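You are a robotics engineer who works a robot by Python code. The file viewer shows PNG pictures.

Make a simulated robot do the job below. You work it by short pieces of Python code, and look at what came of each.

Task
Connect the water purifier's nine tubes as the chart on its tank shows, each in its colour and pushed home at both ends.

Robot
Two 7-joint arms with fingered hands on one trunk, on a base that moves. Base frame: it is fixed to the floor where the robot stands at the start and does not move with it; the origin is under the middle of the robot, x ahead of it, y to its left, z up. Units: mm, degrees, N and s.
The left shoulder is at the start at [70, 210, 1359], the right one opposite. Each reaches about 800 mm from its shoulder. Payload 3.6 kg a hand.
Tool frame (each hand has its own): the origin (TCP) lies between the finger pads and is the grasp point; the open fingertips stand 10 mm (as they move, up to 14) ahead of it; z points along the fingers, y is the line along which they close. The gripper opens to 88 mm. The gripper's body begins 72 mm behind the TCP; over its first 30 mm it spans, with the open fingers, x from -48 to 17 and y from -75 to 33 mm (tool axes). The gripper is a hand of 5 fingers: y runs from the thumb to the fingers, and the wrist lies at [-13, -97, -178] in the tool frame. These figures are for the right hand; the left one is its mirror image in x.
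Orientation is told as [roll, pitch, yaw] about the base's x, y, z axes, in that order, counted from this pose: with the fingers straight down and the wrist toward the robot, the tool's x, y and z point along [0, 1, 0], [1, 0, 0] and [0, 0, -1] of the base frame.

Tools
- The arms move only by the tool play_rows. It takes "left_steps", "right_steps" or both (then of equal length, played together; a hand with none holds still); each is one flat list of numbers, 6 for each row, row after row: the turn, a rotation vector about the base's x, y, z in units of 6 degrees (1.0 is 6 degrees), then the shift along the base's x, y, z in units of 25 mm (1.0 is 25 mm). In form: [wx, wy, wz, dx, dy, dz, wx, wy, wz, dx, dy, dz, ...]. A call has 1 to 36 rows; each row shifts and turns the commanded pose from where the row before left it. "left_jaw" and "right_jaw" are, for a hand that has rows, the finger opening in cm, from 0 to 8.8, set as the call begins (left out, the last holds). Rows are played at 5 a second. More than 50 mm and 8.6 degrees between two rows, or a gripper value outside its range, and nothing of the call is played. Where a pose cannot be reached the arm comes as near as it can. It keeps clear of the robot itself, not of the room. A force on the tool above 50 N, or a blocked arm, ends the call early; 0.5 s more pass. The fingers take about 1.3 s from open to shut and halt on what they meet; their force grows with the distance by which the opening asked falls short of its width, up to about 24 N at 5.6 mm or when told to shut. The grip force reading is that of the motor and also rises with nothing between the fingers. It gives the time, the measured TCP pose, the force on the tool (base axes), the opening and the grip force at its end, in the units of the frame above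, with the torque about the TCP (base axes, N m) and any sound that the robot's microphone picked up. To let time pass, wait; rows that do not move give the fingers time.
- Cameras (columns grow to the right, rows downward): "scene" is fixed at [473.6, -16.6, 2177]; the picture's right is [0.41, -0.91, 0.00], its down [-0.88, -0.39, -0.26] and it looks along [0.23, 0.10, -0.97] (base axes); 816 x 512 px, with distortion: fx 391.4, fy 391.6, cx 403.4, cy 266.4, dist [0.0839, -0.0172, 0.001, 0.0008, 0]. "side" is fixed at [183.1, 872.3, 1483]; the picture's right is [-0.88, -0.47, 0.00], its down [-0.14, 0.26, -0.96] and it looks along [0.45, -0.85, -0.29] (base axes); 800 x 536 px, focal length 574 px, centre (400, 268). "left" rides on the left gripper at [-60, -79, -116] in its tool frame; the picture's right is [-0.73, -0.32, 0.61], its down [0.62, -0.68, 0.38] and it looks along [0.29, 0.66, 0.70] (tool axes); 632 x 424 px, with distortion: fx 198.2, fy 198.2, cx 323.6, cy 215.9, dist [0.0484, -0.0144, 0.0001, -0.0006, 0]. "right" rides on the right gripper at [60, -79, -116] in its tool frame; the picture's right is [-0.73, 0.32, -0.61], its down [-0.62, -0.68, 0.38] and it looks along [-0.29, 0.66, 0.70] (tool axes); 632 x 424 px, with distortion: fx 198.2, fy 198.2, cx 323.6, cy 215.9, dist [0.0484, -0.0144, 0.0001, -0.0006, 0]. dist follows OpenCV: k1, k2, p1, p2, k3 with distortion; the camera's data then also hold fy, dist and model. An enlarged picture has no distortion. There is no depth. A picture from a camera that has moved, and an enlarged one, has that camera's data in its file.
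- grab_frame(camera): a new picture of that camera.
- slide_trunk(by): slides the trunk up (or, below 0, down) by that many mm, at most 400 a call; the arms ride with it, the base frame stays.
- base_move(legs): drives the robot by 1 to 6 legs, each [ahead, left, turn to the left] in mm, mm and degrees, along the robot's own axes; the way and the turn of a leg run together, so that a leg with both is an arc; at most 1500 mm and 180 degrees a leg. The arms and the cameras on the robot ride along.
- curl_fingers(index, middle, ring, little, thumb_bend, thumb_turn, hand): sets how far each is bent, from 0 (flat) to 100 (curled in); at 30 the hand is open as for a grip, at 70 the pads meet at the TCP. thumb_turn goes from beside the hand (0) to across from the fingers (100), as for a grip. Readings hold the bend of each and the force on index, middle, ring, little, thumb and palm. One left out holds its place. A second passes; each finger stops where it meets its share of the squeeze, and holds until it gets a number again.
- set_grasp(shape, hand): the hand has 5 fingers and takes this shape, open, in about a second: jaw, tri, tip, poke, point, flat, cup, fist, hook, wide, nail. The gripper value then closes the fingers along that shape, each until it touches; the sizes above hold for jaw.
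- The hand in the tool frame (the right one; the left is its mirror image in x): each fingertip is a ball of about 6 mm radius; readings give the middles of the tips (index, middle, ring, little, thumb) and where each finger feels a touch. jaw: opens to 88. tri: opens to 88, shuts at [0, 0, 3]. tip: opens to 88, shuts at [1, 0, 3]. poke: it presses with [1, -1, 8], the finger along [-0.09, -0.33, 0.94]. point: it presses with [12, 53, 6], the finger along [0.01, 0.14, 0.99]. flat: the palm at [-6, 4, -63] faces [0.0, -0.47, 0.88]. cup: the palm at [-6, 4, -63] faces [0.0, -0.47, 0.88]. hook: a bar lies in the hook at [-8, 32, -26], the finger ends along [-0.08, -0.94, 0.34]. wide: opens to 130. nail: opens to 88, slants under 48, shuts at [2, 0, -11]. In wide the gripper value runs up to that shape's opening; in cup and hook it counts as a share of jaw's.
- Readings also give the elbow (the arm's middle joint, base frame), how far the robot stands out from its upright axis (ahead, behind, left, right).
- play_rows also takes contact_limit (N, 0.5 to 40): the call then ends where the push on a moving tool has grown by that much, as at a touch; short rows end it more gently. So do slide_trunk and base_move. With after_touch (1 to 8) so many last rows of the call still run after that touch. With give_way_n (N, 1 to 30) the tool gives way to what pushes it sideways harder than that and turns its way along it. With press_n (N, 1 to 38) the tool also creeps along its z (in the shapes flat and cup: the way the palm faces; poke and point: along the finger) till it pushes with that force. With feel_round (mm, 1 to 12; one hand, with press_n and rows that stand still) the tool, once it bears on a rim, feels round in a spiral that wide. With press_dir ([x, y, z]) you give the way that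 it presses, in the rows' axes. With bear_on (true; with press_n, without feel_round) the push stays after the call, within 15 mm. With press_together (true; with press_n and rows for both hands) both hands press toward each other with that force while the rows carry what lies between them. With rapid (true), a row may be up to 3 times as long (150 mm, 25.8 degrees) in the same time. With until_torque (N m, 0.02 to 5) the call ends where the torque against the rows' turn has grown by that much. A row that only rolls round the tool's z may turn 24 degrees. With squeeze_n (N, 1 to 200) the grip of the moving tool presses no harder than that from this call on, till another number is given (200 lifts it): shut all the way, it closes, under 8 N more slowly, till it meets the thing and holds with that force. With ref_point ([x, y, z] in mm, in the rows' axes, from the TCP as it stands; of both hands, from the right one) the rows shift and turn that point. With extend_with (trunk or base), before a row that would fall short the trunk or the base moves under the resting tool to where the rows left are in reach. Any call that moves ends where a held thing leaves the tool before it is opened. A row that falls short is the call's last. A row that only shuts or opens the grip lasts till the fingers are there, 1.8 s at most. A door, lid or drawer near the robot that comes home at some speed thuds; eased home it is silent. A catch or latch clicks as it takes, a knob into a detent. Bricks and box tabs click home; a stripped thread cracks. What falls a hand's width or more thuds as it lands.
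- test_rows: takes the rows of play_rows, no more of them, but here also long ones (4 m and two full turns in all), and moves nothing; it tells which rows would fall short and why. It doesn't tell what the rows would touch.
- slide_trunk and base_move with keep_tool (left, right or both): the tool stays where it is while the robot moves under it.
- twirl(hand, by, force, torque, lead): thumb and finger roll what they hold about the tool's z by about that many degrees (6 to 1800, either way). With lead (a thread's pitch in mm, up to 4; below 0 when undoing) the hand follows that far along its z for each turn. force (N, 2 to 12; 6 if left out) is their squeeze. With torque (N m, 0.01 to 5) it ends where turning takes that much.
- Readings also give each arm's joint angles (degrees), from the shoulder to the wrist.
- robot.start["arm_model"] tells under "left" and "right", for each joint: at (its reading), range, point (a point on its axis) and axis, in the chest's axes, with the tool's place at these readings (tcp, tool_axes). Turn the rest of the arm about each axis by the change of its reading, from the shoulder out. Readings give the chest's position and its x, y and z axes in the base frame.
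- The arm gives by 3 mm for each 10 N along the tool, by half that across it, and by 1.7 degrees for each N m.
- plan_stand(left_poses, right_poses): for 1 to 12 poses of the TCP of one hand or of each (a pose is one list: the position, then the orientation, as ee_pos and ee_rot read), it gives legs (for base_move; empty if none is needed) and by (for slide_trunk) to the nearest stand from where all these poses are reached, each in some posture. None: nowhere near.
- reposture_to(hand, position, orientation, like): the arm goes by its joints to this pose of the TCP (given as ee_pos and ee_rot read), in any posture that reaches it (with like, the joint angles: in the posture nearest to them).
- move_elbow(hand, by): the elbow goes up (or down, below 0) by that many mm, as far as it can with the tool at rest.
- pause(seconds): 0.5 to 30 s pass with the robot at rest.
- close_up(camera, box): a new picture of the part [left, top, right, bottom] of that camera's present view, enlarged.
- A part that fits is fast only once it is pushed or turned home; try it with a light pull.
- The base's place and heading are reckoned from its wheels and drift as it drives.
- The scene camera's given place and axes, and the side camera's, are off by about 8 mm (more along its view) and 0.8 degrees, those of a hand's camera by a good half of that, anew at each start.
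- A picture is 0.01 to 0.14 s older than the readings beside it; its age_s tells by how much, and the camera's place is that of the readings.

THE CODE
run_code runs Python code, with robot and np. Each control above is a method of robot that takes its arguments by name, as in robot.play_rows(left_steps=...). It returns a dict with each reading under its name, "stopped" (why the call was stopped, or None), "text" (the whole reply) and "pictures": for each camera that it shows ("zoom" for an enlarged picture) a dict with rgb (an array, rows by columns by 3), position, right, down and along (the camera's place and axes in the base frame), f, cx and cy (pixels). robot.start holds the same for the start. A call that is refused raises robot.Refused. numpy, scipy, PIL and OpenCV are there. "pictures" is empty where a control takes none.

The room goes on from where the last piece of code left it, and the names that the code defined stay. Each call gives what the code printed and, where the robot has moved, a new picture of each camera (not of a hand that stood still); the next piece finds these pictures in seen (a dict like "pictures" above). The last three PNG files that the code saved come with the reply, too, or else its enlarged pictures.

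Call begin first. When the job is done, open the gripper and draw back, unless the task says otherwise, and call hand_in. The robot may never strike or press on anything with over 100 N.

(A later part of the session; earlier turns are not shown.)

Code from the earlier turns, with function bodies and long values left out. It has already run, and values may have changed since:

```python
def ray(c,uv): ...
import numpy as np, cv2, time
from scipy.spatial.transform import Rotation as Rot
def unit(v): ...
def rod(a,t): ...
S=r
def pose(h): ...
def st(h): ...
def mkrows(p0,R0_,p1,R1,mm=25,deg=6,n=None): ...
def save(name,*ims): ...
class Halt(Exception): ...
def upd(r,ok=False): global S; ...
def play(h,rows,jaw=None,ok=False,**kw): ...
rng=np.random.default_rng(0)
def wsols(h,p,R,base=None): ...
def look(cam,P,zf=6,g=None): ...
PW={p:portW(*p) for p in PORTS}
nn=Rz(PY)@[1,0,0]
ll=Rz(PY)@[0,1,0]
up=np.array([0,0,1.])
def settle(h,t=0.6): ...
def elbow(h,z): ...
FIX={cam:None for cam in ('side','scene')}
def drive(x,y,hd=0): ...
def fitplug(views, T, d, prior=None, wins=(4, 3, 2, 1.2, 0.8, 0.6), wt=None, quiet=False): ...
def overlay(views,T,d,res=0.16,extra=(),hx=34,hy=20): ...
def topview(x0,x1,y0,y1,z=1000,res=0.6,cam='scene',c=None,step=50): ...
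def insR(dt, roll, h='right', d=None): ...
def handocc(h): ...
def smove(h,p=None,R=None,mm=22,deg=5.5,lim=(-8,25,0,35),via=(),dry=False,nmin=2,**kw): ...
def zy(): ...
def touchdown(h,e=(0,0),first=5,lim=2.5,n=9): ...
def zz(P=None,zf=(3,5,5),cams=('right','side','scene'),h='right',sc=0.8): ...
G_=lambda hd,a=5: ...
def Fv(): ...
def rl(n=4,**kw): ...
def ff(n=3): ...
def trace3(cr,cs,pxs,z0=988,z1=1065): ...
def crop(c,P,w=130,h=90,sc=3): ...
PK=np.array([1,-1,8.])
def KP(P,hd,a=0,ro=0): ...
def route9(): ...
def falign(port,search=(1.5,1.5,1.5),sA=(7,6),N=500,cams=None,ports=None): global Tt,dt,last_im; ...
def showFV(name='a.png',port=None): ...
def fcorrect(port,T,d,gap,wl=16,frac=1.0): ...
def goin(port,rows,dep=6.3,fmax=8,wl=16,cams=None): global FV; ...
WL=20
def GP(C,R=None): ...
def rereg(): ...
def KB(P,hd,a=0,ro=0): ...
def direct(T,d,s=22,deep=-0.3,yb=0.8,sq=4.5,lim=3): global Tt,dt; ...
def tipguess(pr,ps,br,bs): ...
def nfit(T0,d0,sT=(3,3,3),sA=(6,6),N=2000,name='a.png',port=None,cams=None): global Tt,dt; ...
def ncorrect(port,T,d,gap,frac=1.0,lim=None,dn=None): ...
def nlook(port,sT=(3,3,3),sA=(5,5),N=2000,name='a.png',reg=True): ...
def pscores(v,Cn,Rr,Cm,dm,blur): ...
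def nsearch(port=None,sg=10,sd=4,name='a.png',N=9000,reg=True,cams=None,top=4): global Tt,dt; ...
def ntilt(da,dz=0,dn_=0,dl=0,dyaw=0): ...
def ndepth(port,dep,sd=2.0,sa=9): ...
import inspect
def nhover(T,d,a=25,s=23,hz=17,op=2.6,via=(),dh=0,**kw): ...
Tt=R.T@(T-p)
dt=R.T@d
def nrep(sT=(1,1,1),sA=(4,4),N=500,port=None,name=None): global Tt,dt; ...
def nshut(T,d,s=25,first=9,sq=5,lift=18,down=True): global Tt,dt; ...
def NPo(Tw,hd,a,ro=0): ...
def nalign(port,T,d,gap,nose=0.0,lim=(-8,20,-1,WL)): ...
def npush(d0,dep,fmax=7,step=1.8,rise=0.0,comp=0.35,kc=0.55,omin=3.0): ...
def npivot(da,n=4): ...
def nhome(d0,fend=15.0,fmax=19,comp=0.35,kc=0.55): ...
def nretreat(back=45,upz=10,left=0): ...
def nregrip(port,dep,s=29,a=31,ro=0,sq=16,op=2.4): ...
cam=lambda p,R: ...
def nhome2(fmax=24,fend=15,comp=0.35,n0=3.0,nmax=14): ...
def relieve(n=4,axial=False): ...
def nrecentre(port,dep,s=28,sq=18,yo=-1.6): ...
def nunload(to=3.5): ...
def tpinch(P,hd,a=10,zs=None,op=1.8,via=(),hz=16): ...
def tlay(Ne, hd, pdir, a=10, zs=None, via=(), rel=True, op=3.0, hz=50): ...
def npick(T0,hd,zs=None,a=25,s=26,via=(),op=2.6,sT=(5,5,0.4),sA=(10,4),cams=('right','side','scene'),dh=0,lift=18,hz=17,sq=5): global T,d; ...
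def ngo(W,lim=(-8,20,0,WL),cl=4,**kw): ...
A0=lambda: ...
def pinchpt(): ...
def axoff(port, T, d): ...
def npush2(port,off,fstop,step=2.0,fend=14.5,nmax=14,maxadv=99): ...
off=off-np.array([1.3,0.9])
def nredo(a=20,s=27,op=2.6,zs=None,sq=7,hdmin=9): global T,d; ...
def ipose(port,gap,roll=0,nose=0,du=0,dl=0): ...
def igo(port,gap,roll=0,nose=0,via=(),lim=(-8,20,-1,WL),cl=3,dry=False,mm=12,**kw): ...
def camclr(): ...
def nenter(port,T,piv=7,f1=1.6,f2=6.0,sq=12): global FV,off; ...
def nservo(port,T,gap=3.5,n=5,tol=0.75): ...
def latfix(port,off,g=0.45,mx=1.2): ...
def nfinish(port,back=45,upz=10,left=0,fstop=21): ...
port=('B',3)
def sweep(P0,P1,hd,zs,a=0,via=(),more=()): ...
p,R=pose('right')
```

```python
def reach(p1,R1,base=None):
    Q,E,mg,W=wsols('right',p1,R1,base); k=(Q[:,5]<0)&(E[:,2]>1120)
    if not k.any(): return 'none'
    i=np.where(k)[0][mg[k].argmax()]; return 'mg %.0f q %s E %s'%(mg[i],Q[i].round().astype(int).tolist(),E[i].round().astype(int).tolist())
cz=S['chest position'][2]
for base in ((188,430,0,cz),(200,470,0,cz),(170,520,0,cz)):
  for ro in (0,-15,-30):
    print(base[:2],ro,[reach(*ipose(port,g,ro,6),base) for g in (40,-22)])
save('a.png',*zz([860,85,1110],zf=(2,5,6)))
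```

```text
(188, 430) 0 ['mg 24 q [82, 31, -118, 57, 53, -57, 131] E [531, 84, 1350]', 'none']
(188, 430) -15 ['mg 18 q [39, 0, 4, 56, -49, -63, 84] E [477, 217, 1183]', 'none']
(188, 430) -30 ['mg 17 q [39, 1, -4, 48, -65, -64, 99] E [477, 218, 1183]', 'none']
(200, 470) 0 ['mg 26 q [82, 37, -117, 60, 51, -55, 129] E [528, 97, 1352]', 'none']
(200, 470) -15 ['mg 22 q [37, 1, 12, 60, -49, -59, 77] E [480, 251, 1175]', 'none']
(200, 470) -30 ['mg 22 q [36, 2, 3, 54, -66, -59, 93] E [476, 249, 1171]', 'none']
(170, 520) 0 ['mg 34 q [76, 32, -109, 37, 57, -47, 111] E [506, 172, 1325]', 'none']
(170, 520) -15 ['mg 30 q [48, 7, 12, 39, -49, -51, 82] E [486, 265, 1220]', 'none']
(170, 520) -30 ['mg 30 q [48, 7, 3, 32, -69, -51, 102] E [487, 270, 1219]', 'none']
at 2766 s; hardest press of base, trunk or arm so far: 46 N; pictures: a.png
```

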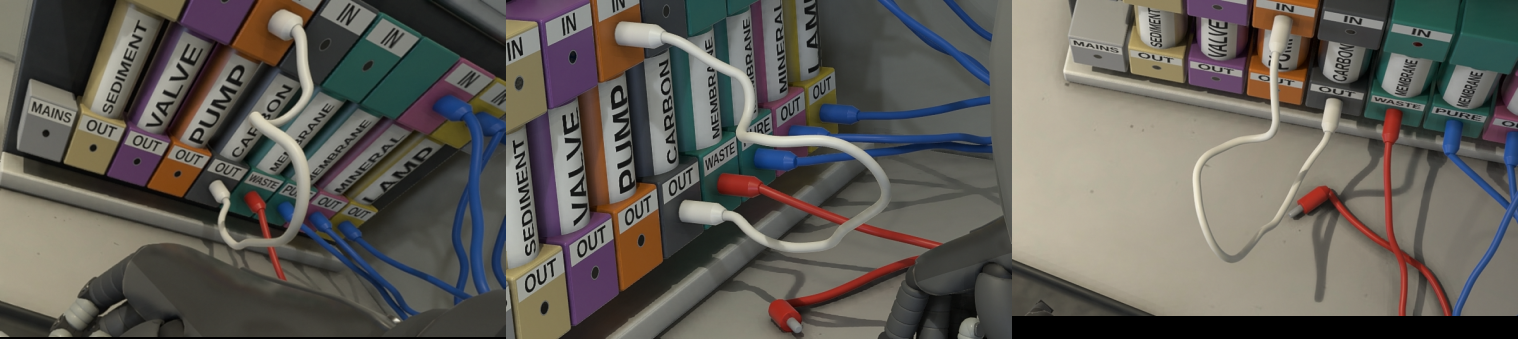

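```python
cr=look('right',[860,85,1110],2); cs_=look('side',[860,85,1110],5)
def tri2(pairs):
    A=np.zeros((3,3)); b=np.zeros(3); L=[]
    for c,uv in pairs:
        o,v=ray(c,uv); v=unit(v); M=np.eye(3)-np.outer(v,v); A+=M; b+=M@o; L.append((o,M))
    P=np.linalg.solve(A,b); return P,max(np.linalg.norm(M@(P-o)) for o,M in L)
for nm,a_,b_ in (('a',(305,85),(750,90)),('b',(255,118),(745,138)),('c0',(290,150),(850,150)),('c',(305,190),(887,200)),('d',(237,245),(790,248))):
    P,er=tri2([(cr,np.array(a_)/0.8),(cs_,(np.array(b_)-[506,0])/0.632)]); e=P-PW[port]; print(nm,P.round(0),'out %.0f left %.0f up %.0f'%(-e@nn,e@ll,e[2]),'err %.1f'%er)
for base in ((224,430,0,cz),(224,470,0,cz),(224,400,0,cz)):
  for ro in (0,-15,-30):
    print(base[:2],ro,[reach(*ipose(port,g,ro,ns),base) for g,ns in ((40,8),(-6,8),(-23,15))])
```

```text
a [ 846.  103. 1168.] out 90 left 15 up 109 err 1.9
b [ 838.  120. 1144.] out 93 left 33 up 85 err 0.8
c0 [ 758.  130. 1152.] out 170 left 60 up 93 err 0.6
c [ 726.  135. 1140.] out 200 left 72 up 81 err 8.4
d [ 898.   18. 1028.] out 56 left -79 up -31 err 0.5
(224, 430) 0 ['mg 22 q [86, 37, -124, 73, 47, -59, 143] E [552, 53, 1368]', 'mg 25 q [81, 29, -117, 55, 52, -56, 133] E [570, 93, 1345]', 'mg 29 q [79, 28, -118, 52, 46, -51, 141] E [571, 99, 1335]']
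(224, 430) -15 ['mg 14 q [30, 1, 2, 71, -45, -67, 82] E [473, 212, 1150]', 'mg 18 q [41, 1, 0, 53, -48, -63, 89] E [517, 214, 1188]', 'mg 24 q [42, 1, -1, 48, -51, -56, 99] E [522, 214, 1193]']
(224, 430) -30 ['mg 16 q [29, 1, -3, 64, -64, -65, 94] E [471, 218, 1149]', 'mg 17 q [42, 1, -8, 44, -64, -64, 104] E [521, 218, 1192]', 'mg 21 q [46, 1, -9, 33, -69, -60, 118] E [537, 222, 1210]']
(224, 470) 0 ['mg 25 q [83, 42, -118, 70, 45, -56, 137] E [536, 73, 1358]', 'mg 29 q [80, 32, -116, 53, 52, -52, 128] E [562, 117, 1343]', 'mg 33 q [77, 32, -112, 50, 44, -48, 135] E [561, 122, 1327]']
(224, 470) -15 ['mg 20 q [31, 2, 9, 70, -45, -61, 77] E [477, 246, 1153]', 'mg 24 q [42, 1, 11, 52, -52, -56, 83] E [520, 251, 1191]', 'mg 27 q [42, 6, -1, 46, -46, -54, 97] E [523, 230, 1196]']
(224, 470) -30 ['mg 22 q [30, 1, 4, 64, -65, -59, 91] E [472, 252, 1149]', 'mg 24 q [42, 1, 2, 44, -70, -57, 101] E [521, 252, 1192]', 'mg 26 q [46, 3, -3, 33, -72, -55, 116] E [536, 247, 1209]']
(224, 400) 0 ['mg 20 q [87, 34, -126, 74, 49, -61, 146] E [563, 40, 1372]', 'mg 23 q [84, 25, -124, 56, 55, -56, 137] E [580, 81, 1355]', 'mg 27 q [80, 25, -120, 53, 47, -53, 143] E [578, 84, 1338]']
(224, 400) -15 ['mg 11 q [30, 0, -2, 71, -46, -70, 85] E [473, 190, 1150]', 'mg 15 q [82, 18, -129, 53, 47, -66, 144] E [588, 115, 1343]', 'mg 21 q [42, 1, -8, 47, -48, -60, 103] E [523, 188, 1194]']
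(224, 400) -30 ['mg 10 q [30, 1, -11, 64, -61, -71, 97] E [474, 188, 1151]', 'mg 12 q [43, 1, -16, 42, -60, -69, 107] E [525, 195, 1196]', 'mg 16 q [48, 0, -20, 31, -61, -65, 121] E [541, 199, 1216]']
at 2766 s; hardest press of base, trunk or arm so far: 46 N; pictures: 6972_zoom.png, 6974_zoom.png
```

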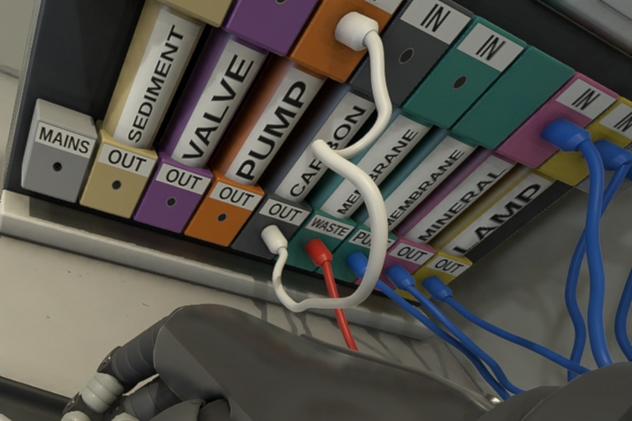

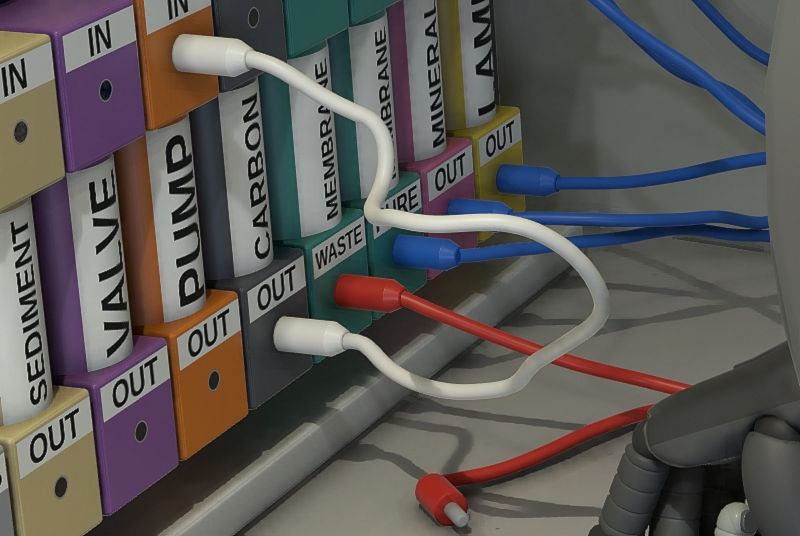

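```python
drive(224,445,-0.5); p,R=pose('right')
smove('right',[785,195,1055],G_(45,24),via=[(p+[40,0,8],G_(65,23))],mm=12,deg=4,contact_limit=4,ok=True); elbow('right',1160); settle('right',0.5); rereg(); st('right')
T,d=nrep((2,2,2),(8,14),1800,name='a.png')
igo(port,-20,-30,14,via=[ipose(port,55,-20,8,dl=70),ipose(port,40,-30,8,dl=40),ipose(port,25,-30,8),ipose(port,0,-30,8)],dry=True)
```

```text
base [225.4, 440.8, -0.4]
reloc [('B0', 0.98), ('B1', 0.98), ('B2', 0.96), ('B3', 0.99)] change [ 0.15  0.3  -0.61 -0.15] rms 0.02
reloc [('B0', 0.98), ('B1', 0.98), ('B2', 0.96), ('B3', 0.99)] change [ 0.  0.  0. -0.] rms 0.02
right t 2775.3 p [786.2, 196.4, 1054.2] rot [23.7, 0.0, -44.9] F [-0.7, 0.0, 0.0] M [-0.01, 0.0, -0.03] open 8.6 grip 3.9 
   q [18.5, 32.3, -25.8, 104.9, 7.0, -75.4, 83.0] elbow [401.2, 76.1, 1154.3]
  t2775.3 s 27.1 out 0.7 y 0.7 a 13.5 skew 2.1 | I [  2.9   9.1 -10.2] T [  2.7 -14.2 -11. ] I 4.2 M 0.0 T 3.9 o 8.6
rows 23 clear [ 51.59  71.28 -22.9  324.66] margin 1 [ 50.28   2.2  -19.84  26.74 -59.48 -63.51 123.18] [ 545.51  223.81 1225.95] every row is in reach
at 2775 s; hardest press of base, trunk or arm so far: 46 N; pictures: scene, right, left, side, a.png
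```

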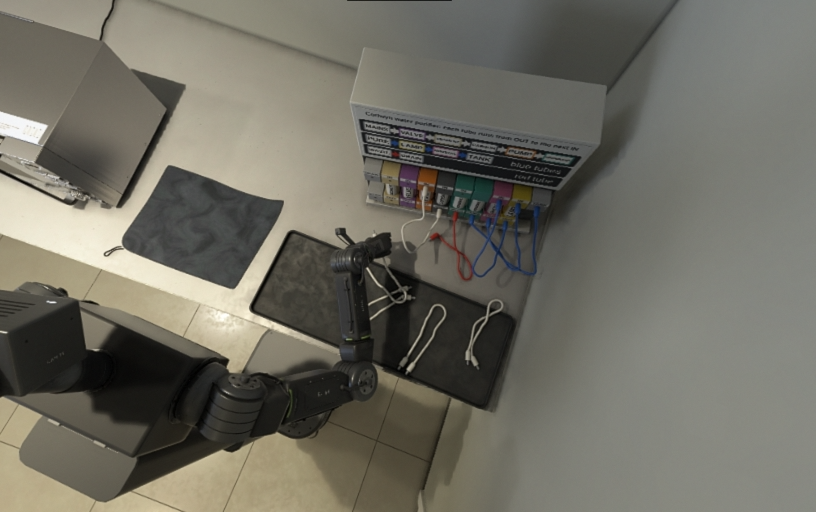

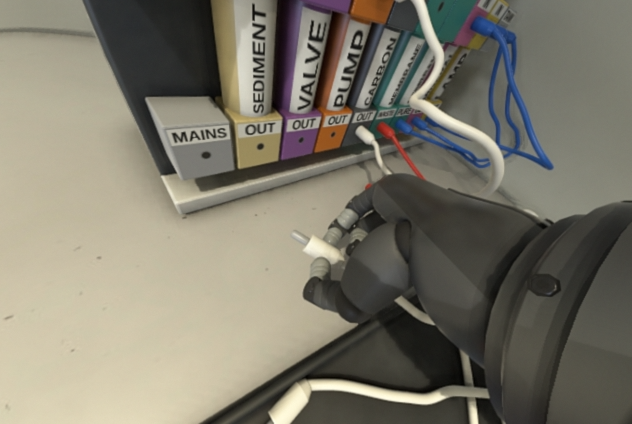

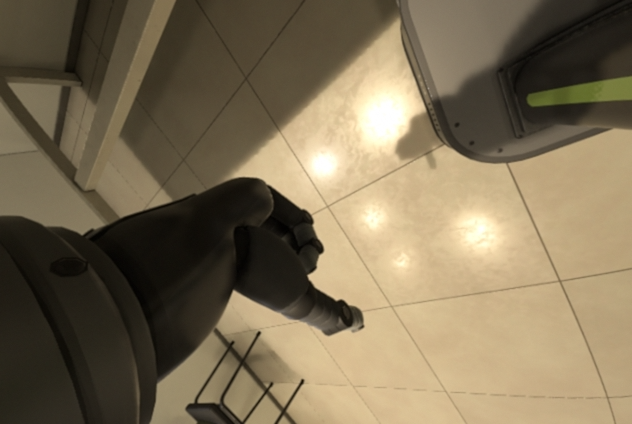

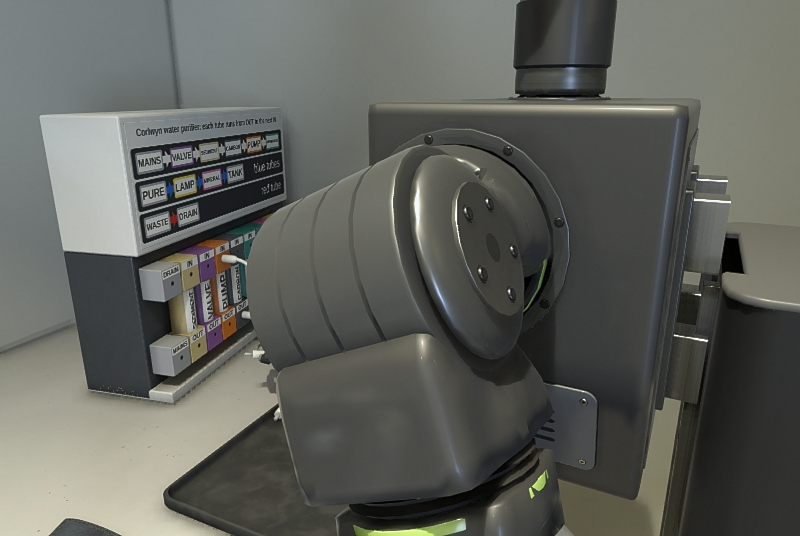

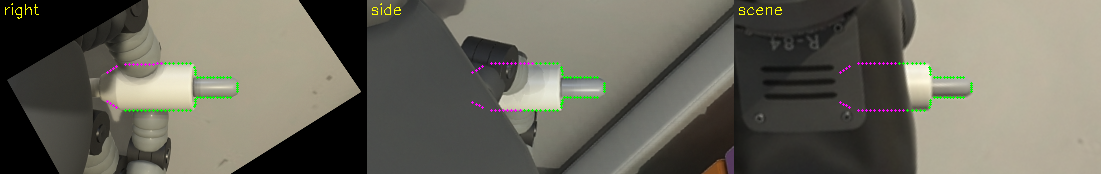

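```python
def where(p,R):
    o=[]
    for nm,c,r in (('cam',(63,-86,-124),17),('wrist',(-13,-97,-178),52),('base',(-13,-55,-120),44),('thumb',(4,-34,-48),12)):
        e=p+R@np.array(c,float)-PW['B',0]; o.append('%s clr %.0f col %.2f up %.0f'%(nm,-e@nn-r,-e@ll/50,e[2]))
    return ' | '.join(o)
for ro in (-30,-36):
  for g,ns in ((-4,8),(-4,12),(-13,16),(-13,20)):
    print(ro,g,ns,where(*ipose(port,g,ro,ns)))
```

```text
-30 -4 8 cam clr -14 col 0.27 up 65 | wrist clr 41 col -0.21 up 79 | base clr 30 col 1.07 up 53 | thumb clr 22 col 2.08 up 11
-30 -4 12 cam clr -9 col 0.27 up 65 | wrist clr 46 col -0.21 up 72 | base clr 34 col 1.07 up 48 | thumb clr 22 col 2.08 up 9
-30 -13 16 cam clr -14 col 0.27 up 64 | wrist clr 42 col -0.21 up 65 | base clr 28 col 1.07 up 42 | thumb clr 14 col 2.08 up 6
-30 -13 20 cam clr -9 col 0.27 up 62 | wrist clr 46 col -0.21 up 57 | base clr 31 col 1.07 up 36 | thumb clr 14 col 2.08 up 3
-36 -4 8 cam clr -16 col 0.15 up 51 | wrist clr 39 col -0.38 up 62 | base clr 29 col 0.95 up 43 | thumb clr 21 col 2.05 up 6
-36 -4 12 cam clr -12 col 0.15 up 50 | wrist clr 43 col -0.38 up 55 | base clr 31 col 0.95 up 38 | thumb clr 21 col 2.05 up 4
-36 -13 16 cam clr -18 col 0.15 up 50 | wrist clr 37 col -0.38 up 48 | base clr 25 col 0.95 up 32 | thumb clr 13 col 2.05 up 1
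-36 -13 20 cam clr -14 col 0.15 up 49 | wrist clr 40 col -0.38 up 41 | base clr 27 col 0.95 up 26 | thumb clr 13 col 2.05 up -1
at 2775 s; hardest press of base, trunk or arm so far: 46 N; pictures: none, as the robot has not moved
```

```python
CAMS=('right','scene')
def views(h,T,d,cams=None,zf=6):
    oc=handocc(h); return [(look(c,T-unit(d)*16,zf if c in FIX else 5),oc) for c in (cams or CAMS)]
L3=(-8,20,-20,WL)
igo(port,30,-32,9,via=[ipose(port,60,-20,9,dl=70),ipose(port,40,-32,9,dl=45)],lim=L3); rl(); T,d=nrep((2,2,2),(8,12),1800,port=port,name='a.png'); print(Fv()); st('right')
save('b.png',*zz(PW[port]-nn*60+up*30,zf=(1.6,4,5)))
```

```text
reloc [('B1', 0.96), ('B2', 0.96), ('B3', 0.99)] change [ 0.27 -1.96  0.72  0.  ] rms 0.03
  t2783.3 s 28.2 out 0.5 y -0.7 a 26.2 skew 15.0 | I [  2.9   9.1 -10.2] T [  2.9 -14.5 -12.6] I 3.7 M 0.1 T 4.0 o 7.8
     gap 30.2 left -5.19 up -1.04 nose left -17.6 up 5.2
[-0.2  -0.15 -0.06]
right t 2783.3 p [883.1, 88.8, 1047.6] rot [23.0, -31.7, -81.0] F [-0.7, -0.3, 0.1] M [0.0, -0.03, -0.02] open 7.8 grip 4.0 
   q [34.0, 6.4, -15.3, 57.3, -57.5, -71.3, 104.9] elbow [486.8, 202.0, 1163.4]
at 2783 s; hardest press of base, trunk or arm so far: 46 N; pictures: scene, right, side, a.png, b.png
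```

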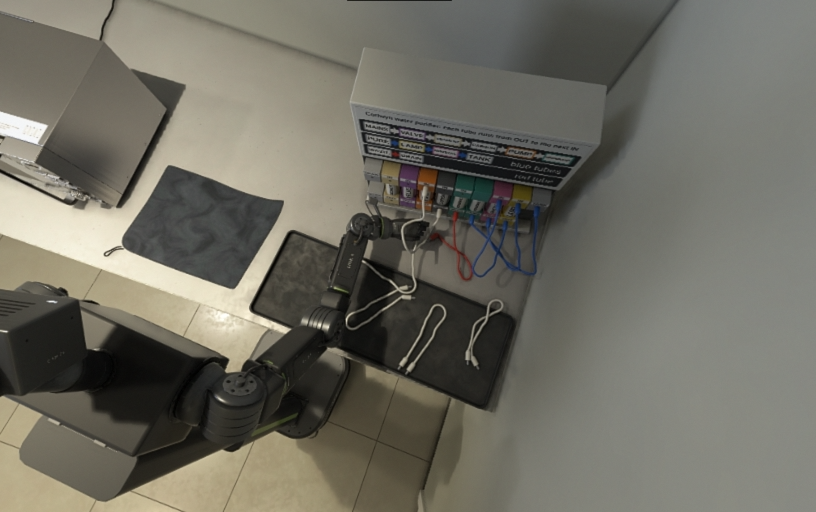

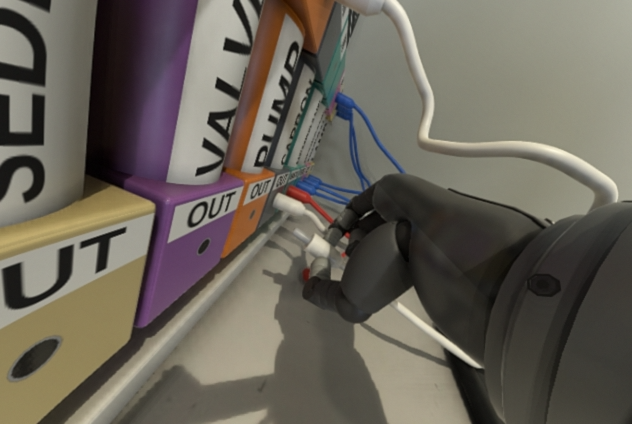

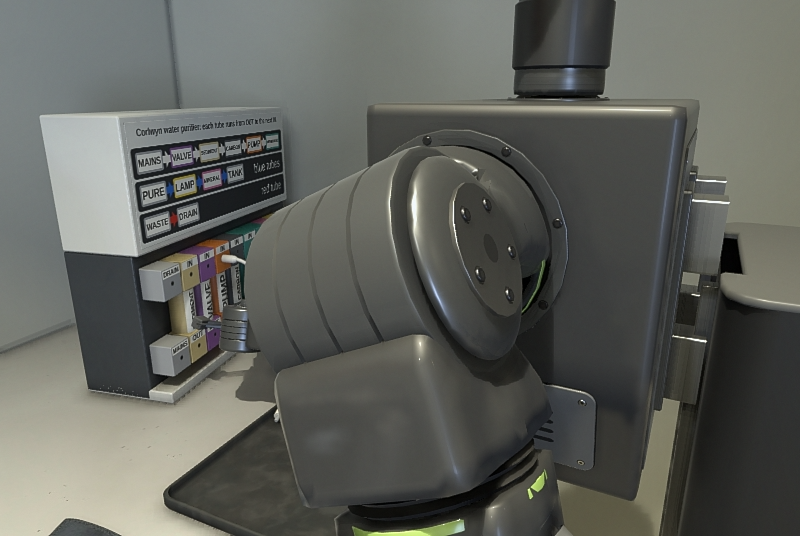

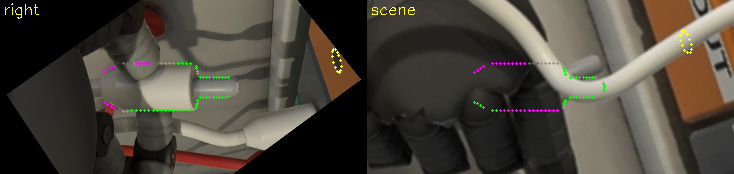

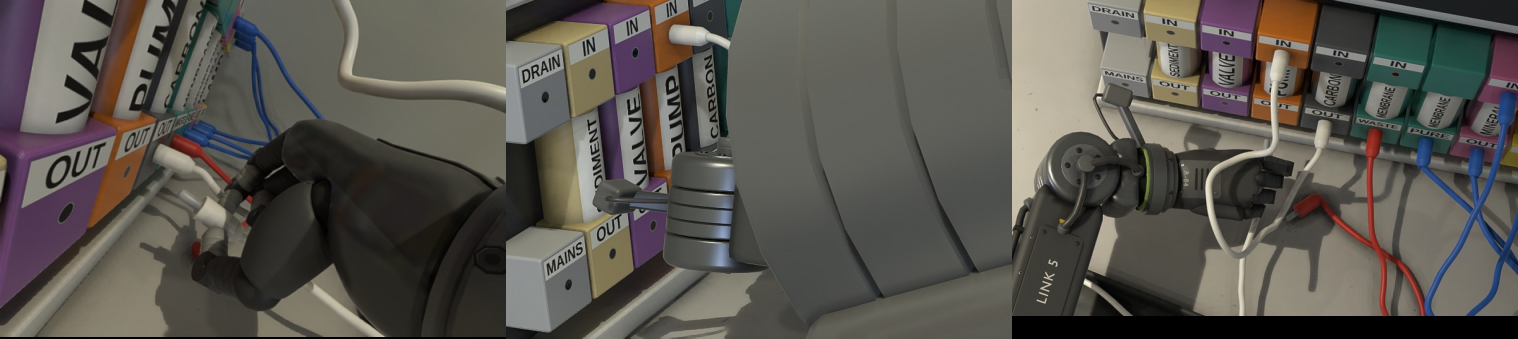

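```python
def setgrip(s,a,skew,out=0.5,y=0.7):
    global Tt,dt
    ft=np.array(S['right_fingertips']); M=(ft[0]+ft[4])/2; a,k=np.radians([a,skew]); dt=np.array([np.cos(a)*np.cos(k),np.sin(k),np.sin(a)*np.cos(k)])
    Tt=M+dt*s+np.array([-np.sin(a),0,np.cos(a)])*out+[0,y,0]
setgrip(27,13.5,2.1)
p,R=pose('right'); smove('right',p+ll*18+nn*4,R,mm=8,lim=L3,contact_limit=3,ok=True); settle('right',0.5); rl()
T,d=nrep((1,1,1),(6,8),1500,port=port,name='a.png'); save('b.png',*zz(T-d*10,zf=(6,8),cams=('right','scene'),sc=1))
```

```text
reloc [('B1', 0.95), ('B2', 0.97), ('B3', 0.98)] change [-0.89  0.06  1.13  0.04] rms 0.03
  t2785.5 s 25.7 out 1.2 y 2.3 a 12.9 skew 5.7 | I [  3.    7.8 -10.9] T [  2.9 -14.5 -12.6] I 4.3 M 0.0 T 4.2 o 8.8
     gap 26.7 left 17.29 up 1.22 nose left -2.8 up 11.6
at 2785 s; hardest press of base, trunk or arm so far: 46 N; pictures: scene, right, side, a.png, b.png
```

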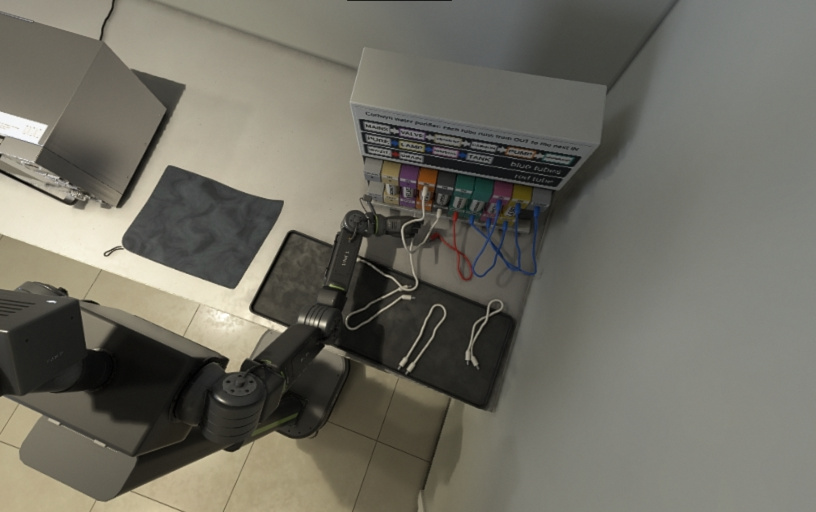

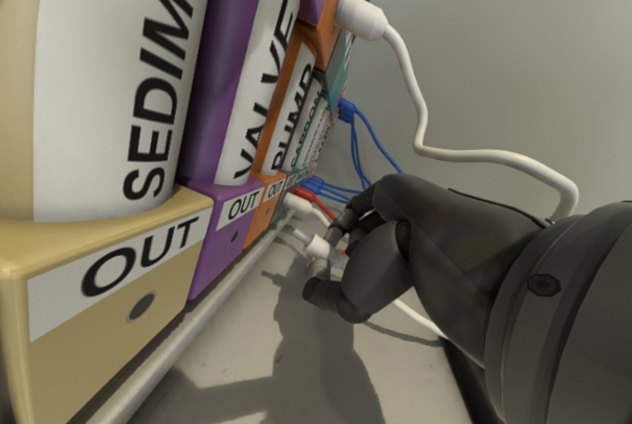

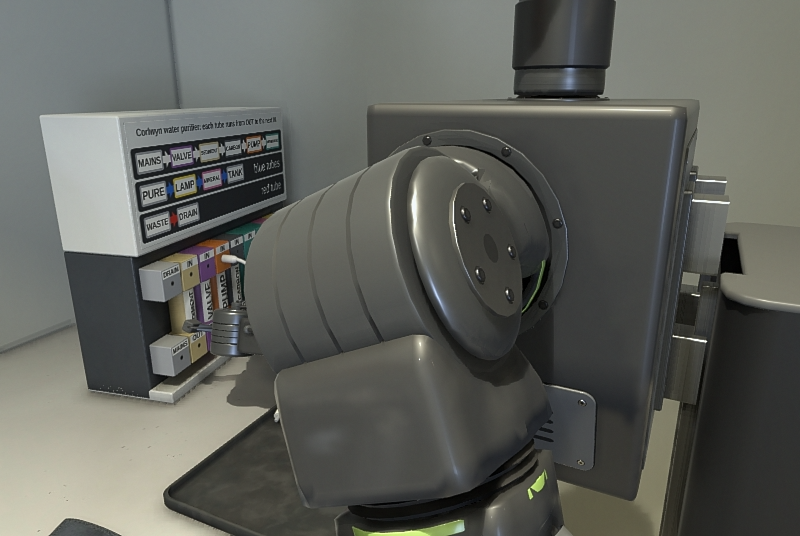

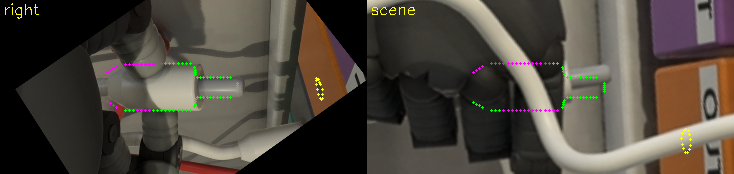

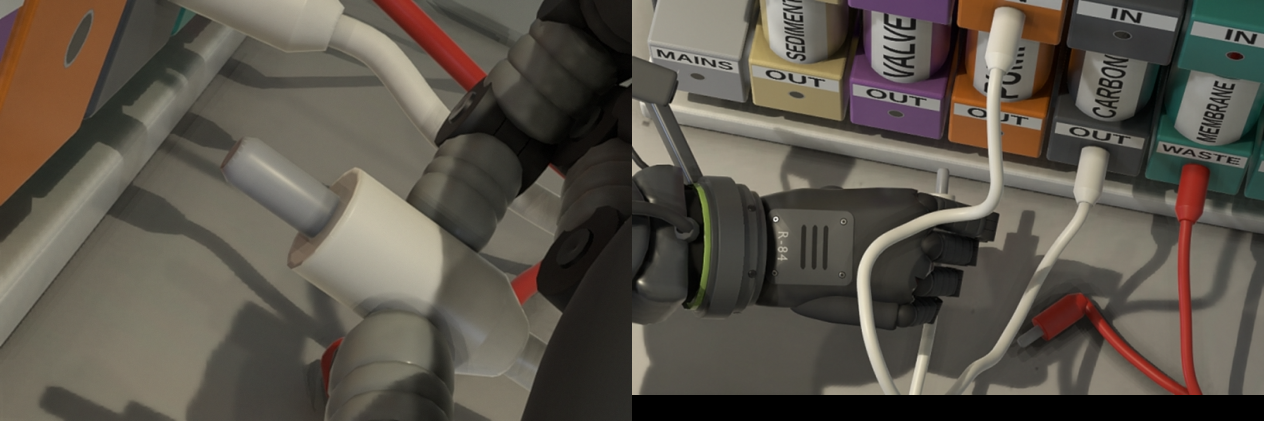

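```python
cr=look('right',T-d*10,6); cs_=look('scene',T-d*10,8)
P,er=tri2([(cr,(236,160)),(cs_,np.array([311,171])/0.7745)]); e=P-PW[port]; print(P,er,'gap %.1f left %.1f up %.1f'%(-e@nn,e@ll,e[2]))
O=pinchpt(); print('from pinch',np.linalg.norm(P-O),unit(P-O)@ll,unit(P-O)[2])
o,v1=ray(cr,(236,160)); o,v2=ray(cr,(323,217)); npl=unit(np.cross(v1,v2)); d1=unit(P-O); d1=unit(d1-npl*(d1@npl)); print('nose left %.1f up %.1f'%(np.degrees(np.arcsin(d1@ll)),np.degrees(np.arcsin(d1[2]))))
v=views('right',P,d1); T,d=fitplug(v,P,d1,lambda T_,d_: np.r_[(T_-P)/1.0,(d_-d1)/0.1],wins=(0.8,0.6)); p,R=pose('right'); Tt=R.T@(T-p); dt=R.T@d; e=T-PW[port]
print('gap %.1f left %.1f up %.1f'%(-e@nn,e@ll,e[2]),'nose left %.1f up %.1f'%(np.degrees(np.arcsin(d@ll)),np.degrees(np.arcsin(d[2]))),'a %.1f skew %.1f'%(A0(),np.degrees(np.arcsin(dt[1]))))
save('a.png',overlay(v,T,d,res=0.15,hx=35,hy=22))
```

```text
[ 905.85  121.04 1062.6 ] 0.10492508564719212 gap 26.0 left 21.0 up 2.5
from pinch 26.495082667792836 -0.00846444709489494 0.2482025481948045
nose left 1.0 up 11.1
fit T [ 906.11  121.13 1063.25] d [0.92 0.3  0.27] yaw 18.1 pitch 15.4 ['right 50/55/77', 'scene 25/27/75']
gap 25.8 left 21.0 up 3.2 nose left 5.7 up 15.4 a 5.1 skew 0.6
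at 2785 s; hardest press of base, trunk or arm so far: 46 N; pictures: a.png
```

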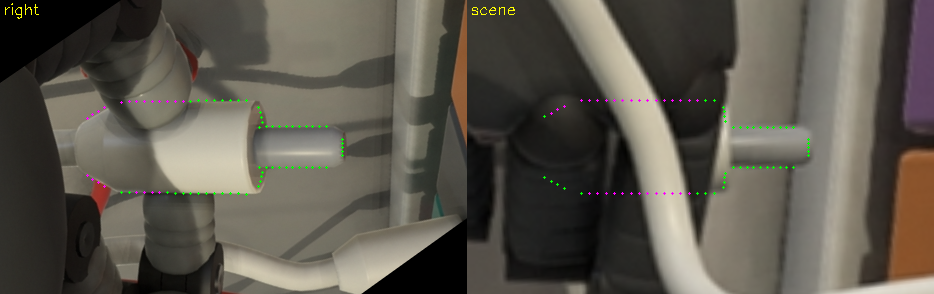

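```python
def ntrack(port=None,cams=('right',),name='a.png',sa=5,ss=0.8,sk=1.2,N=900):
    global Tt,dt
    p,R=pose('right'); ft=np.array(S['right_fingertips']); M=(ft[0]+ft[4])/2; s0=(Tt-M)@dt; C0=p+R@(Tt-dt*s0); d0=R@dt; T0=p+R@Tt; v=views('right',T0,d0,cams)
    x=rng.standard_normal((N,3))*[np.radians(sa),np.radians(sk),ss]; uz=unit(np.cross(d0,R[:,1])); Rr=Rot.from_rotvec(x[:,:1]*R[:,1]+x[:,1:2]*uz).as_matrix(); dd=Rr@d0
    Tn=C0+dd*(s0+x[:,2:3])+rng.standard_normal((N,3))*0.3; sc_=pscores(v,Tn-dd*22,Rr,T0-d0*22,d0,0.5); i=sc_.argmax()
    los=unit(C0-v[0][0]['position'])
    T,d=fitplug(v,Tn[i],dd[i],lambda T_,d_: np.r_[(T_-d_*((T_-C0)@d_)-C0)/0.5,(T_-d_*((T_-C0)@d_)-C0)@los/0.15,(d_-d0)@R[:,1]/np.radians(sk*0.4)],wins=(0.9,0.6),quiet=True)
    Tt=R.T@(T-p); dt=R.T@d; t='  s %.1f a %.1f skew %.1f %s'%((Tt-M)@dt,A0(),np.degrees(np.arcsin(dt[1])),ff()); ring=[]
    if port is not None:
        e=T-PW[port]; t+=' | gap %.1f left %.2f up %.2f nose left %.1f up %.1f'%(-e@nn,e@ll,e[2],np.degrees(np.arcsin(d@ll)),np.degrees(np.arcsin(d[2]))); ring=[PW[port]+3.5*(ll*np.cos(q)+up*np.sin(q)) for q in np.arange(0,6.28,0.5)]
    print(t)
    if name: save(name,overlay(v+[w for w in views('right',T,d,('scene',)) if 'scene' not in cams],T,d,res=0.17,hx=42,hy=22,extra=ring))
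    return T,d
def ipose2(port,gap,roll,tilt,du=0,dl=0,yaw=0):
    # hand tilted by 'tilt' in its own pitch plane; skew taken out
    a=np.radians(tilt); k=np.arcsin(dt[1])+np.radians(yaw); dv=np.array([np.cos(a)*np.cos(k),np.sin(k),np.sin(a)*np.cos(k)]); R=insR(dv,roll)
    return PW[port]-nn*gap+up*du+ll*dl-R@Tt,R
def igo2(port,gap,roll,tilt,via=(),lim=(-8,20,-1,WL),cl=3,dry=False,mm=10,**kw):
    p1,R1=ipose2(port,gap,roll,tilt,**kw); print('  ',where(p1,R1)); r=smove('right',p1,R1,via=via,lim=lim,contact_limit=cl,ok=True,dry=dry,mm=mm,deg=4)
    if not dry: settle('right',0.5)
igo2(port,9,-35,19,via=[ipose2(port,22,-35,19)],lim=L3); rl(); T,d=ntrack(port); print(Fv()); save('b.png',*zz(pose('right')[0]+ll*80+up*30,zf=(1,5,6)))
```

```text
cam clr -1 col 0.22 up 50 | wrist clr 53 col -0.25 up 66 | base clr 42 col 1.06 up 45 | thumb clr 34 col 2.12 up 5
reloc [('B1', 0.92), ('B2', 0.96), ('B3', 0.94)] change [ 0.17 -1.04  0.3   0.01] rms 0.03
  s 27.1 a 4.2 skew 0.7 I 3.8 M 0.1 T 4.1 o 8.7 | gap 9.2 left 0.92 up 0.69 nose left 8.4 up 12.4
[-0.1  -0.24 -0.15]
at 2788 s; hardest press of base, trunk or arm so far: 46 N; pictures: scene, right, side, a.png, b.png
```

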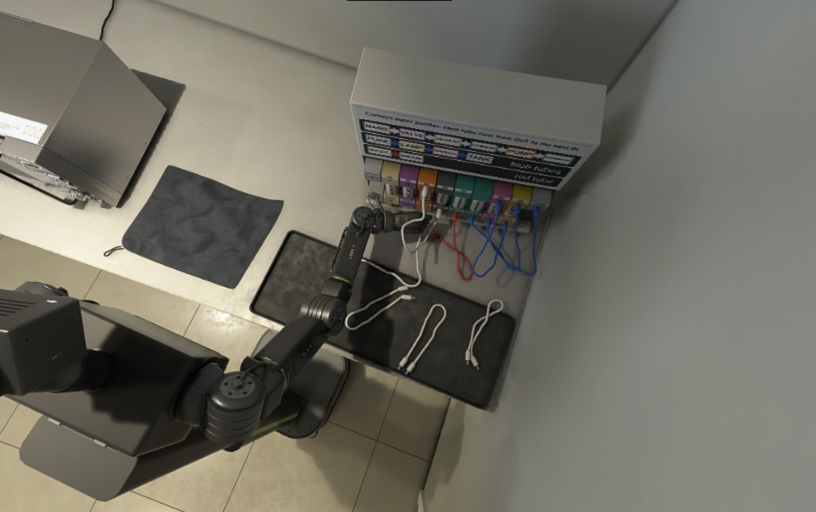

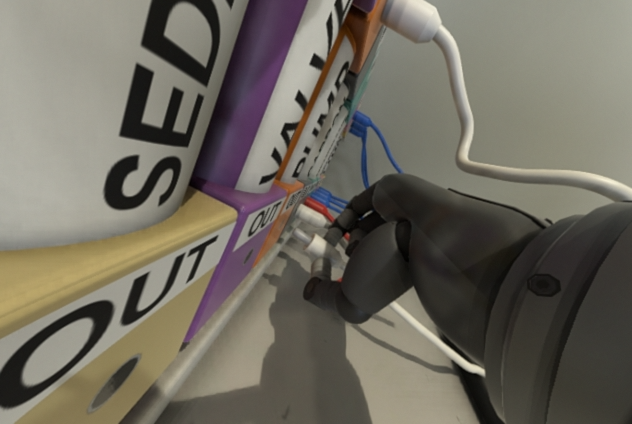

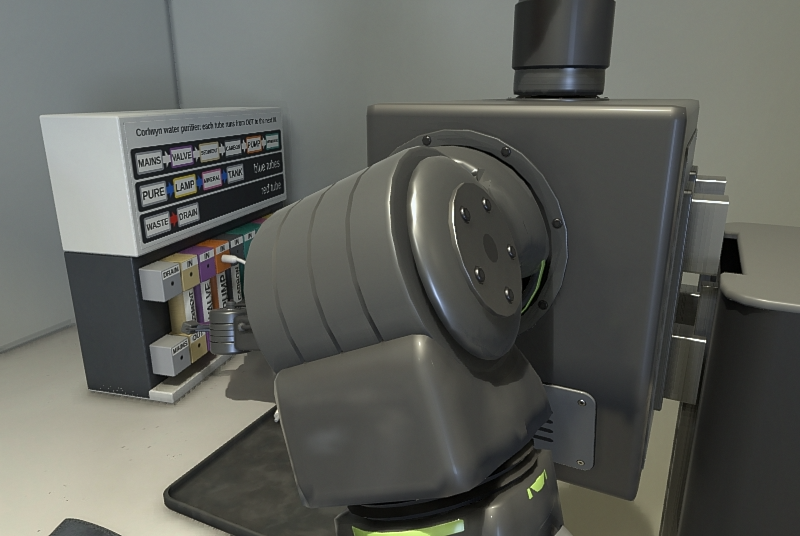

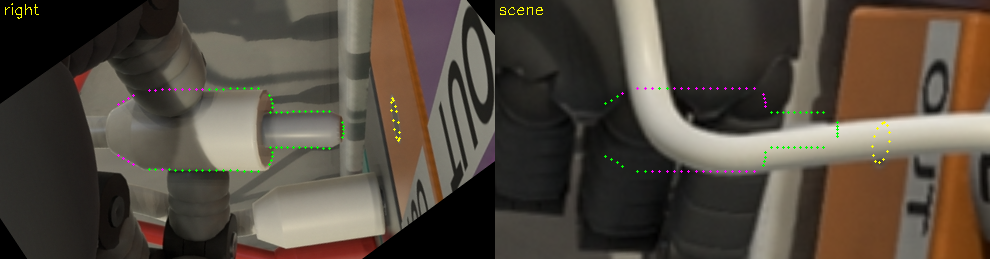

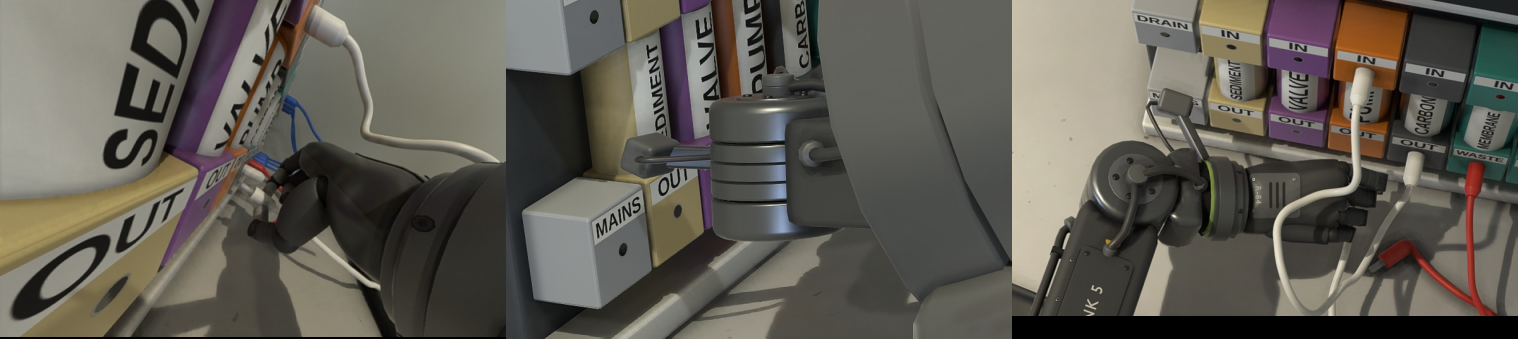

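```python
TRACK=lambda port,name='b.png': ntrack(port,name=name,sa=3)
def nservo(port,T,gap=3.5,n=5,tol=0.75):
    for k in range(n):
        e=PW[port]-nn*gap-T; en=e@nn; el=e-nn*en
        if np.linalg.norm(el)>tol or abs(en)>1.5: play('right',[[0,0,0,*((el*0.5+nn*en*0.9)/50)]]*2+[[0]*6]*3,contact_limit=3)
        T,d=TRACK(port); e=T-PW[port]
        if np.hypot(e@ll,e[2])<tol and -e@nn<gap+1.5: break
    return T,d
def npivot(da,n=4):
    p,R=pose('right'); ft=np.array(S['right_fingertips']); O=p+R@((ft[0]+ft[4])/2); M=R.T@(O-p); R1=rod(R[:,1],np.radians(da))@R
    play('right',mkrows(p,R,O-R1@M,R1,n=n)+[[0]*6]*3); print('  pivot F',Fv(),ff(),S['right_finger forces'],'tilt %.1f'%np.degrees(np.arcsin(-pose('right')[1][:,2]@-nn)))
def nenter1(port,T,gap=3.5):
    global off,ENT
    T,d=nservo(port,T,gap); e=T-PW[port]
    if np.hypot(e@ll,e[2])>1.3: raise Halt('not on the axis')
    off=axoff(port,T,d); O=pinchpt(); cur=np.array([(O-PW[port])@ll-e@ll,(O-PW[port])[2]-e[2]]); dep0=e@nn; print('  off',off,'cur',cur,'cam %.1f'%camclr()); ENT=(O,dep0)
    nl=int(max(1,np.ceil(np.linalg.norm(off-cur)/2.0))); w=0; inn=False
    for k in range(12):
        dep=dep0+(pinchpt()-O)@nn; inn=inn or dep>2.3 or (-Fv()[0]>1.2 and dep>1.6); w0=w
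        if inn: w=min(1,w+1/nl)
        ff_=(off-cur)*(w-w0)*0.85; n=max(1.2,0.8-dep) if not inn else (0.9 if -Fv()[0]<2.5 else 0.3)
        r=play('right',[[0,0,0,*((nn*n+ll*ff_[0]+up*ff_[1]+latfix(port,cur+(off-cur)*w0))/25)]]+[[0]*6]*3,ok=True); F=Fv(); dep=dep0+(pinchpt()-O)@nn; e=pinchpt()-PW[port]
        print('  dep %.1f (l%.1f u%.1f)'%(dep,e@ll-off[0],e[2]-off[1]),F,ff(),'cam %.1f'%camclr())
        if -F[0]>2.2 and dep<1.2: raise Halt('missed')
        if w>=1 and (-F[0]>2 or dep>5): break
        if -F[0]>4.5: break
    play('right',[[0,0,0,*(latfix(port,off,0.5,2)/25)]]+[[0]*6]*3,ok=True)
nenter1(port,T); save('a.png',look('right',PW[port]-nn*12,7)['rgb'],look('scene',PW[port]-nn*12,8)['rgb'])
```

```text
s 27.8 a 4.8 skew 1.0 I 4.0 M 0.1 T 4.1 o 8.7 | gap 3.6 left 0.22 up -1.35 nose left 7.9 up 12.0
  s 27.9 a 4.6 skew 1.1 I 3.9 M 0.1 T 4.0 o 8.7 | gap 3.3 left 1.17 up 0.49 nose left 7.8 up 12.3
  s 27.5 a 4.8 skew 1.2 I 3.9 M 0.1 T 4.0 o 8.7 | gap 5.6 left -1.10 up 0.48 nose left 7.7 up 12.2
  s 28.2 a 4.9 skew 1.3 I 3.9 M 0.0 T 4.0 o 8.7 | gap 2.5 left 0.42 up -1.03 nose left 7.5 up 12.1
  s 27.9 a 4.8 skew 1.5 I 4.0 M 0.0 T 4.0 o 8.7 | gap 3.0 left 0.29 up -0.47 nose left 7.4 up 12.3
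  off [ 1.88 -0.32] cur [-1.73 -6.28] cam -6.1
  dep 0.6 (l-4.6 u-3.9) [ 0.17 -0.13 -0.17] I 3.9 M 0.0 T 4.1 o 8.7 cam -9.7
  dep 1.9 (l-3.0 u-6.0) [ 0.09  0.11 -0.11] I 3.9 M 0.0 T 4.0 o 8.7 cam -11.0
  dep 2.3 (l-3.0 u-6.0) [-0.56  0.48 -0.41] I 3.8 M 0.1 T 4.3 o 8.7 cam -11.5
  dep 3.9 (l-2.6 u-6.1) [-2.07 -0.02 -0.36] I 6.8 M 0.0 T 7.1 o 7.7 cam -13.0
  dep 3.8 (l-3.2 u-4.2) [-3.31 -0.31 -1.07] I 7.4 M 0.0 T 7.8 o 7.8 cam -12.6
  dep 4.4 (l-2.1 u-5.5) [-4.05 -0.5  -0.92] I 7.4 M 0.0 T 7.9 o 7.8 cam -13.1
  dep 4.0 (l-1.3 u-1.5) [-4.56 -0.99 -1.68] I 7.3 M 0.1 T 8.1 o 7.8 cam -12.8
at 2802 s; hardest press of base, trunk or arm so far: 46 N; pictures: scene, right, side, b.png, a.png
```

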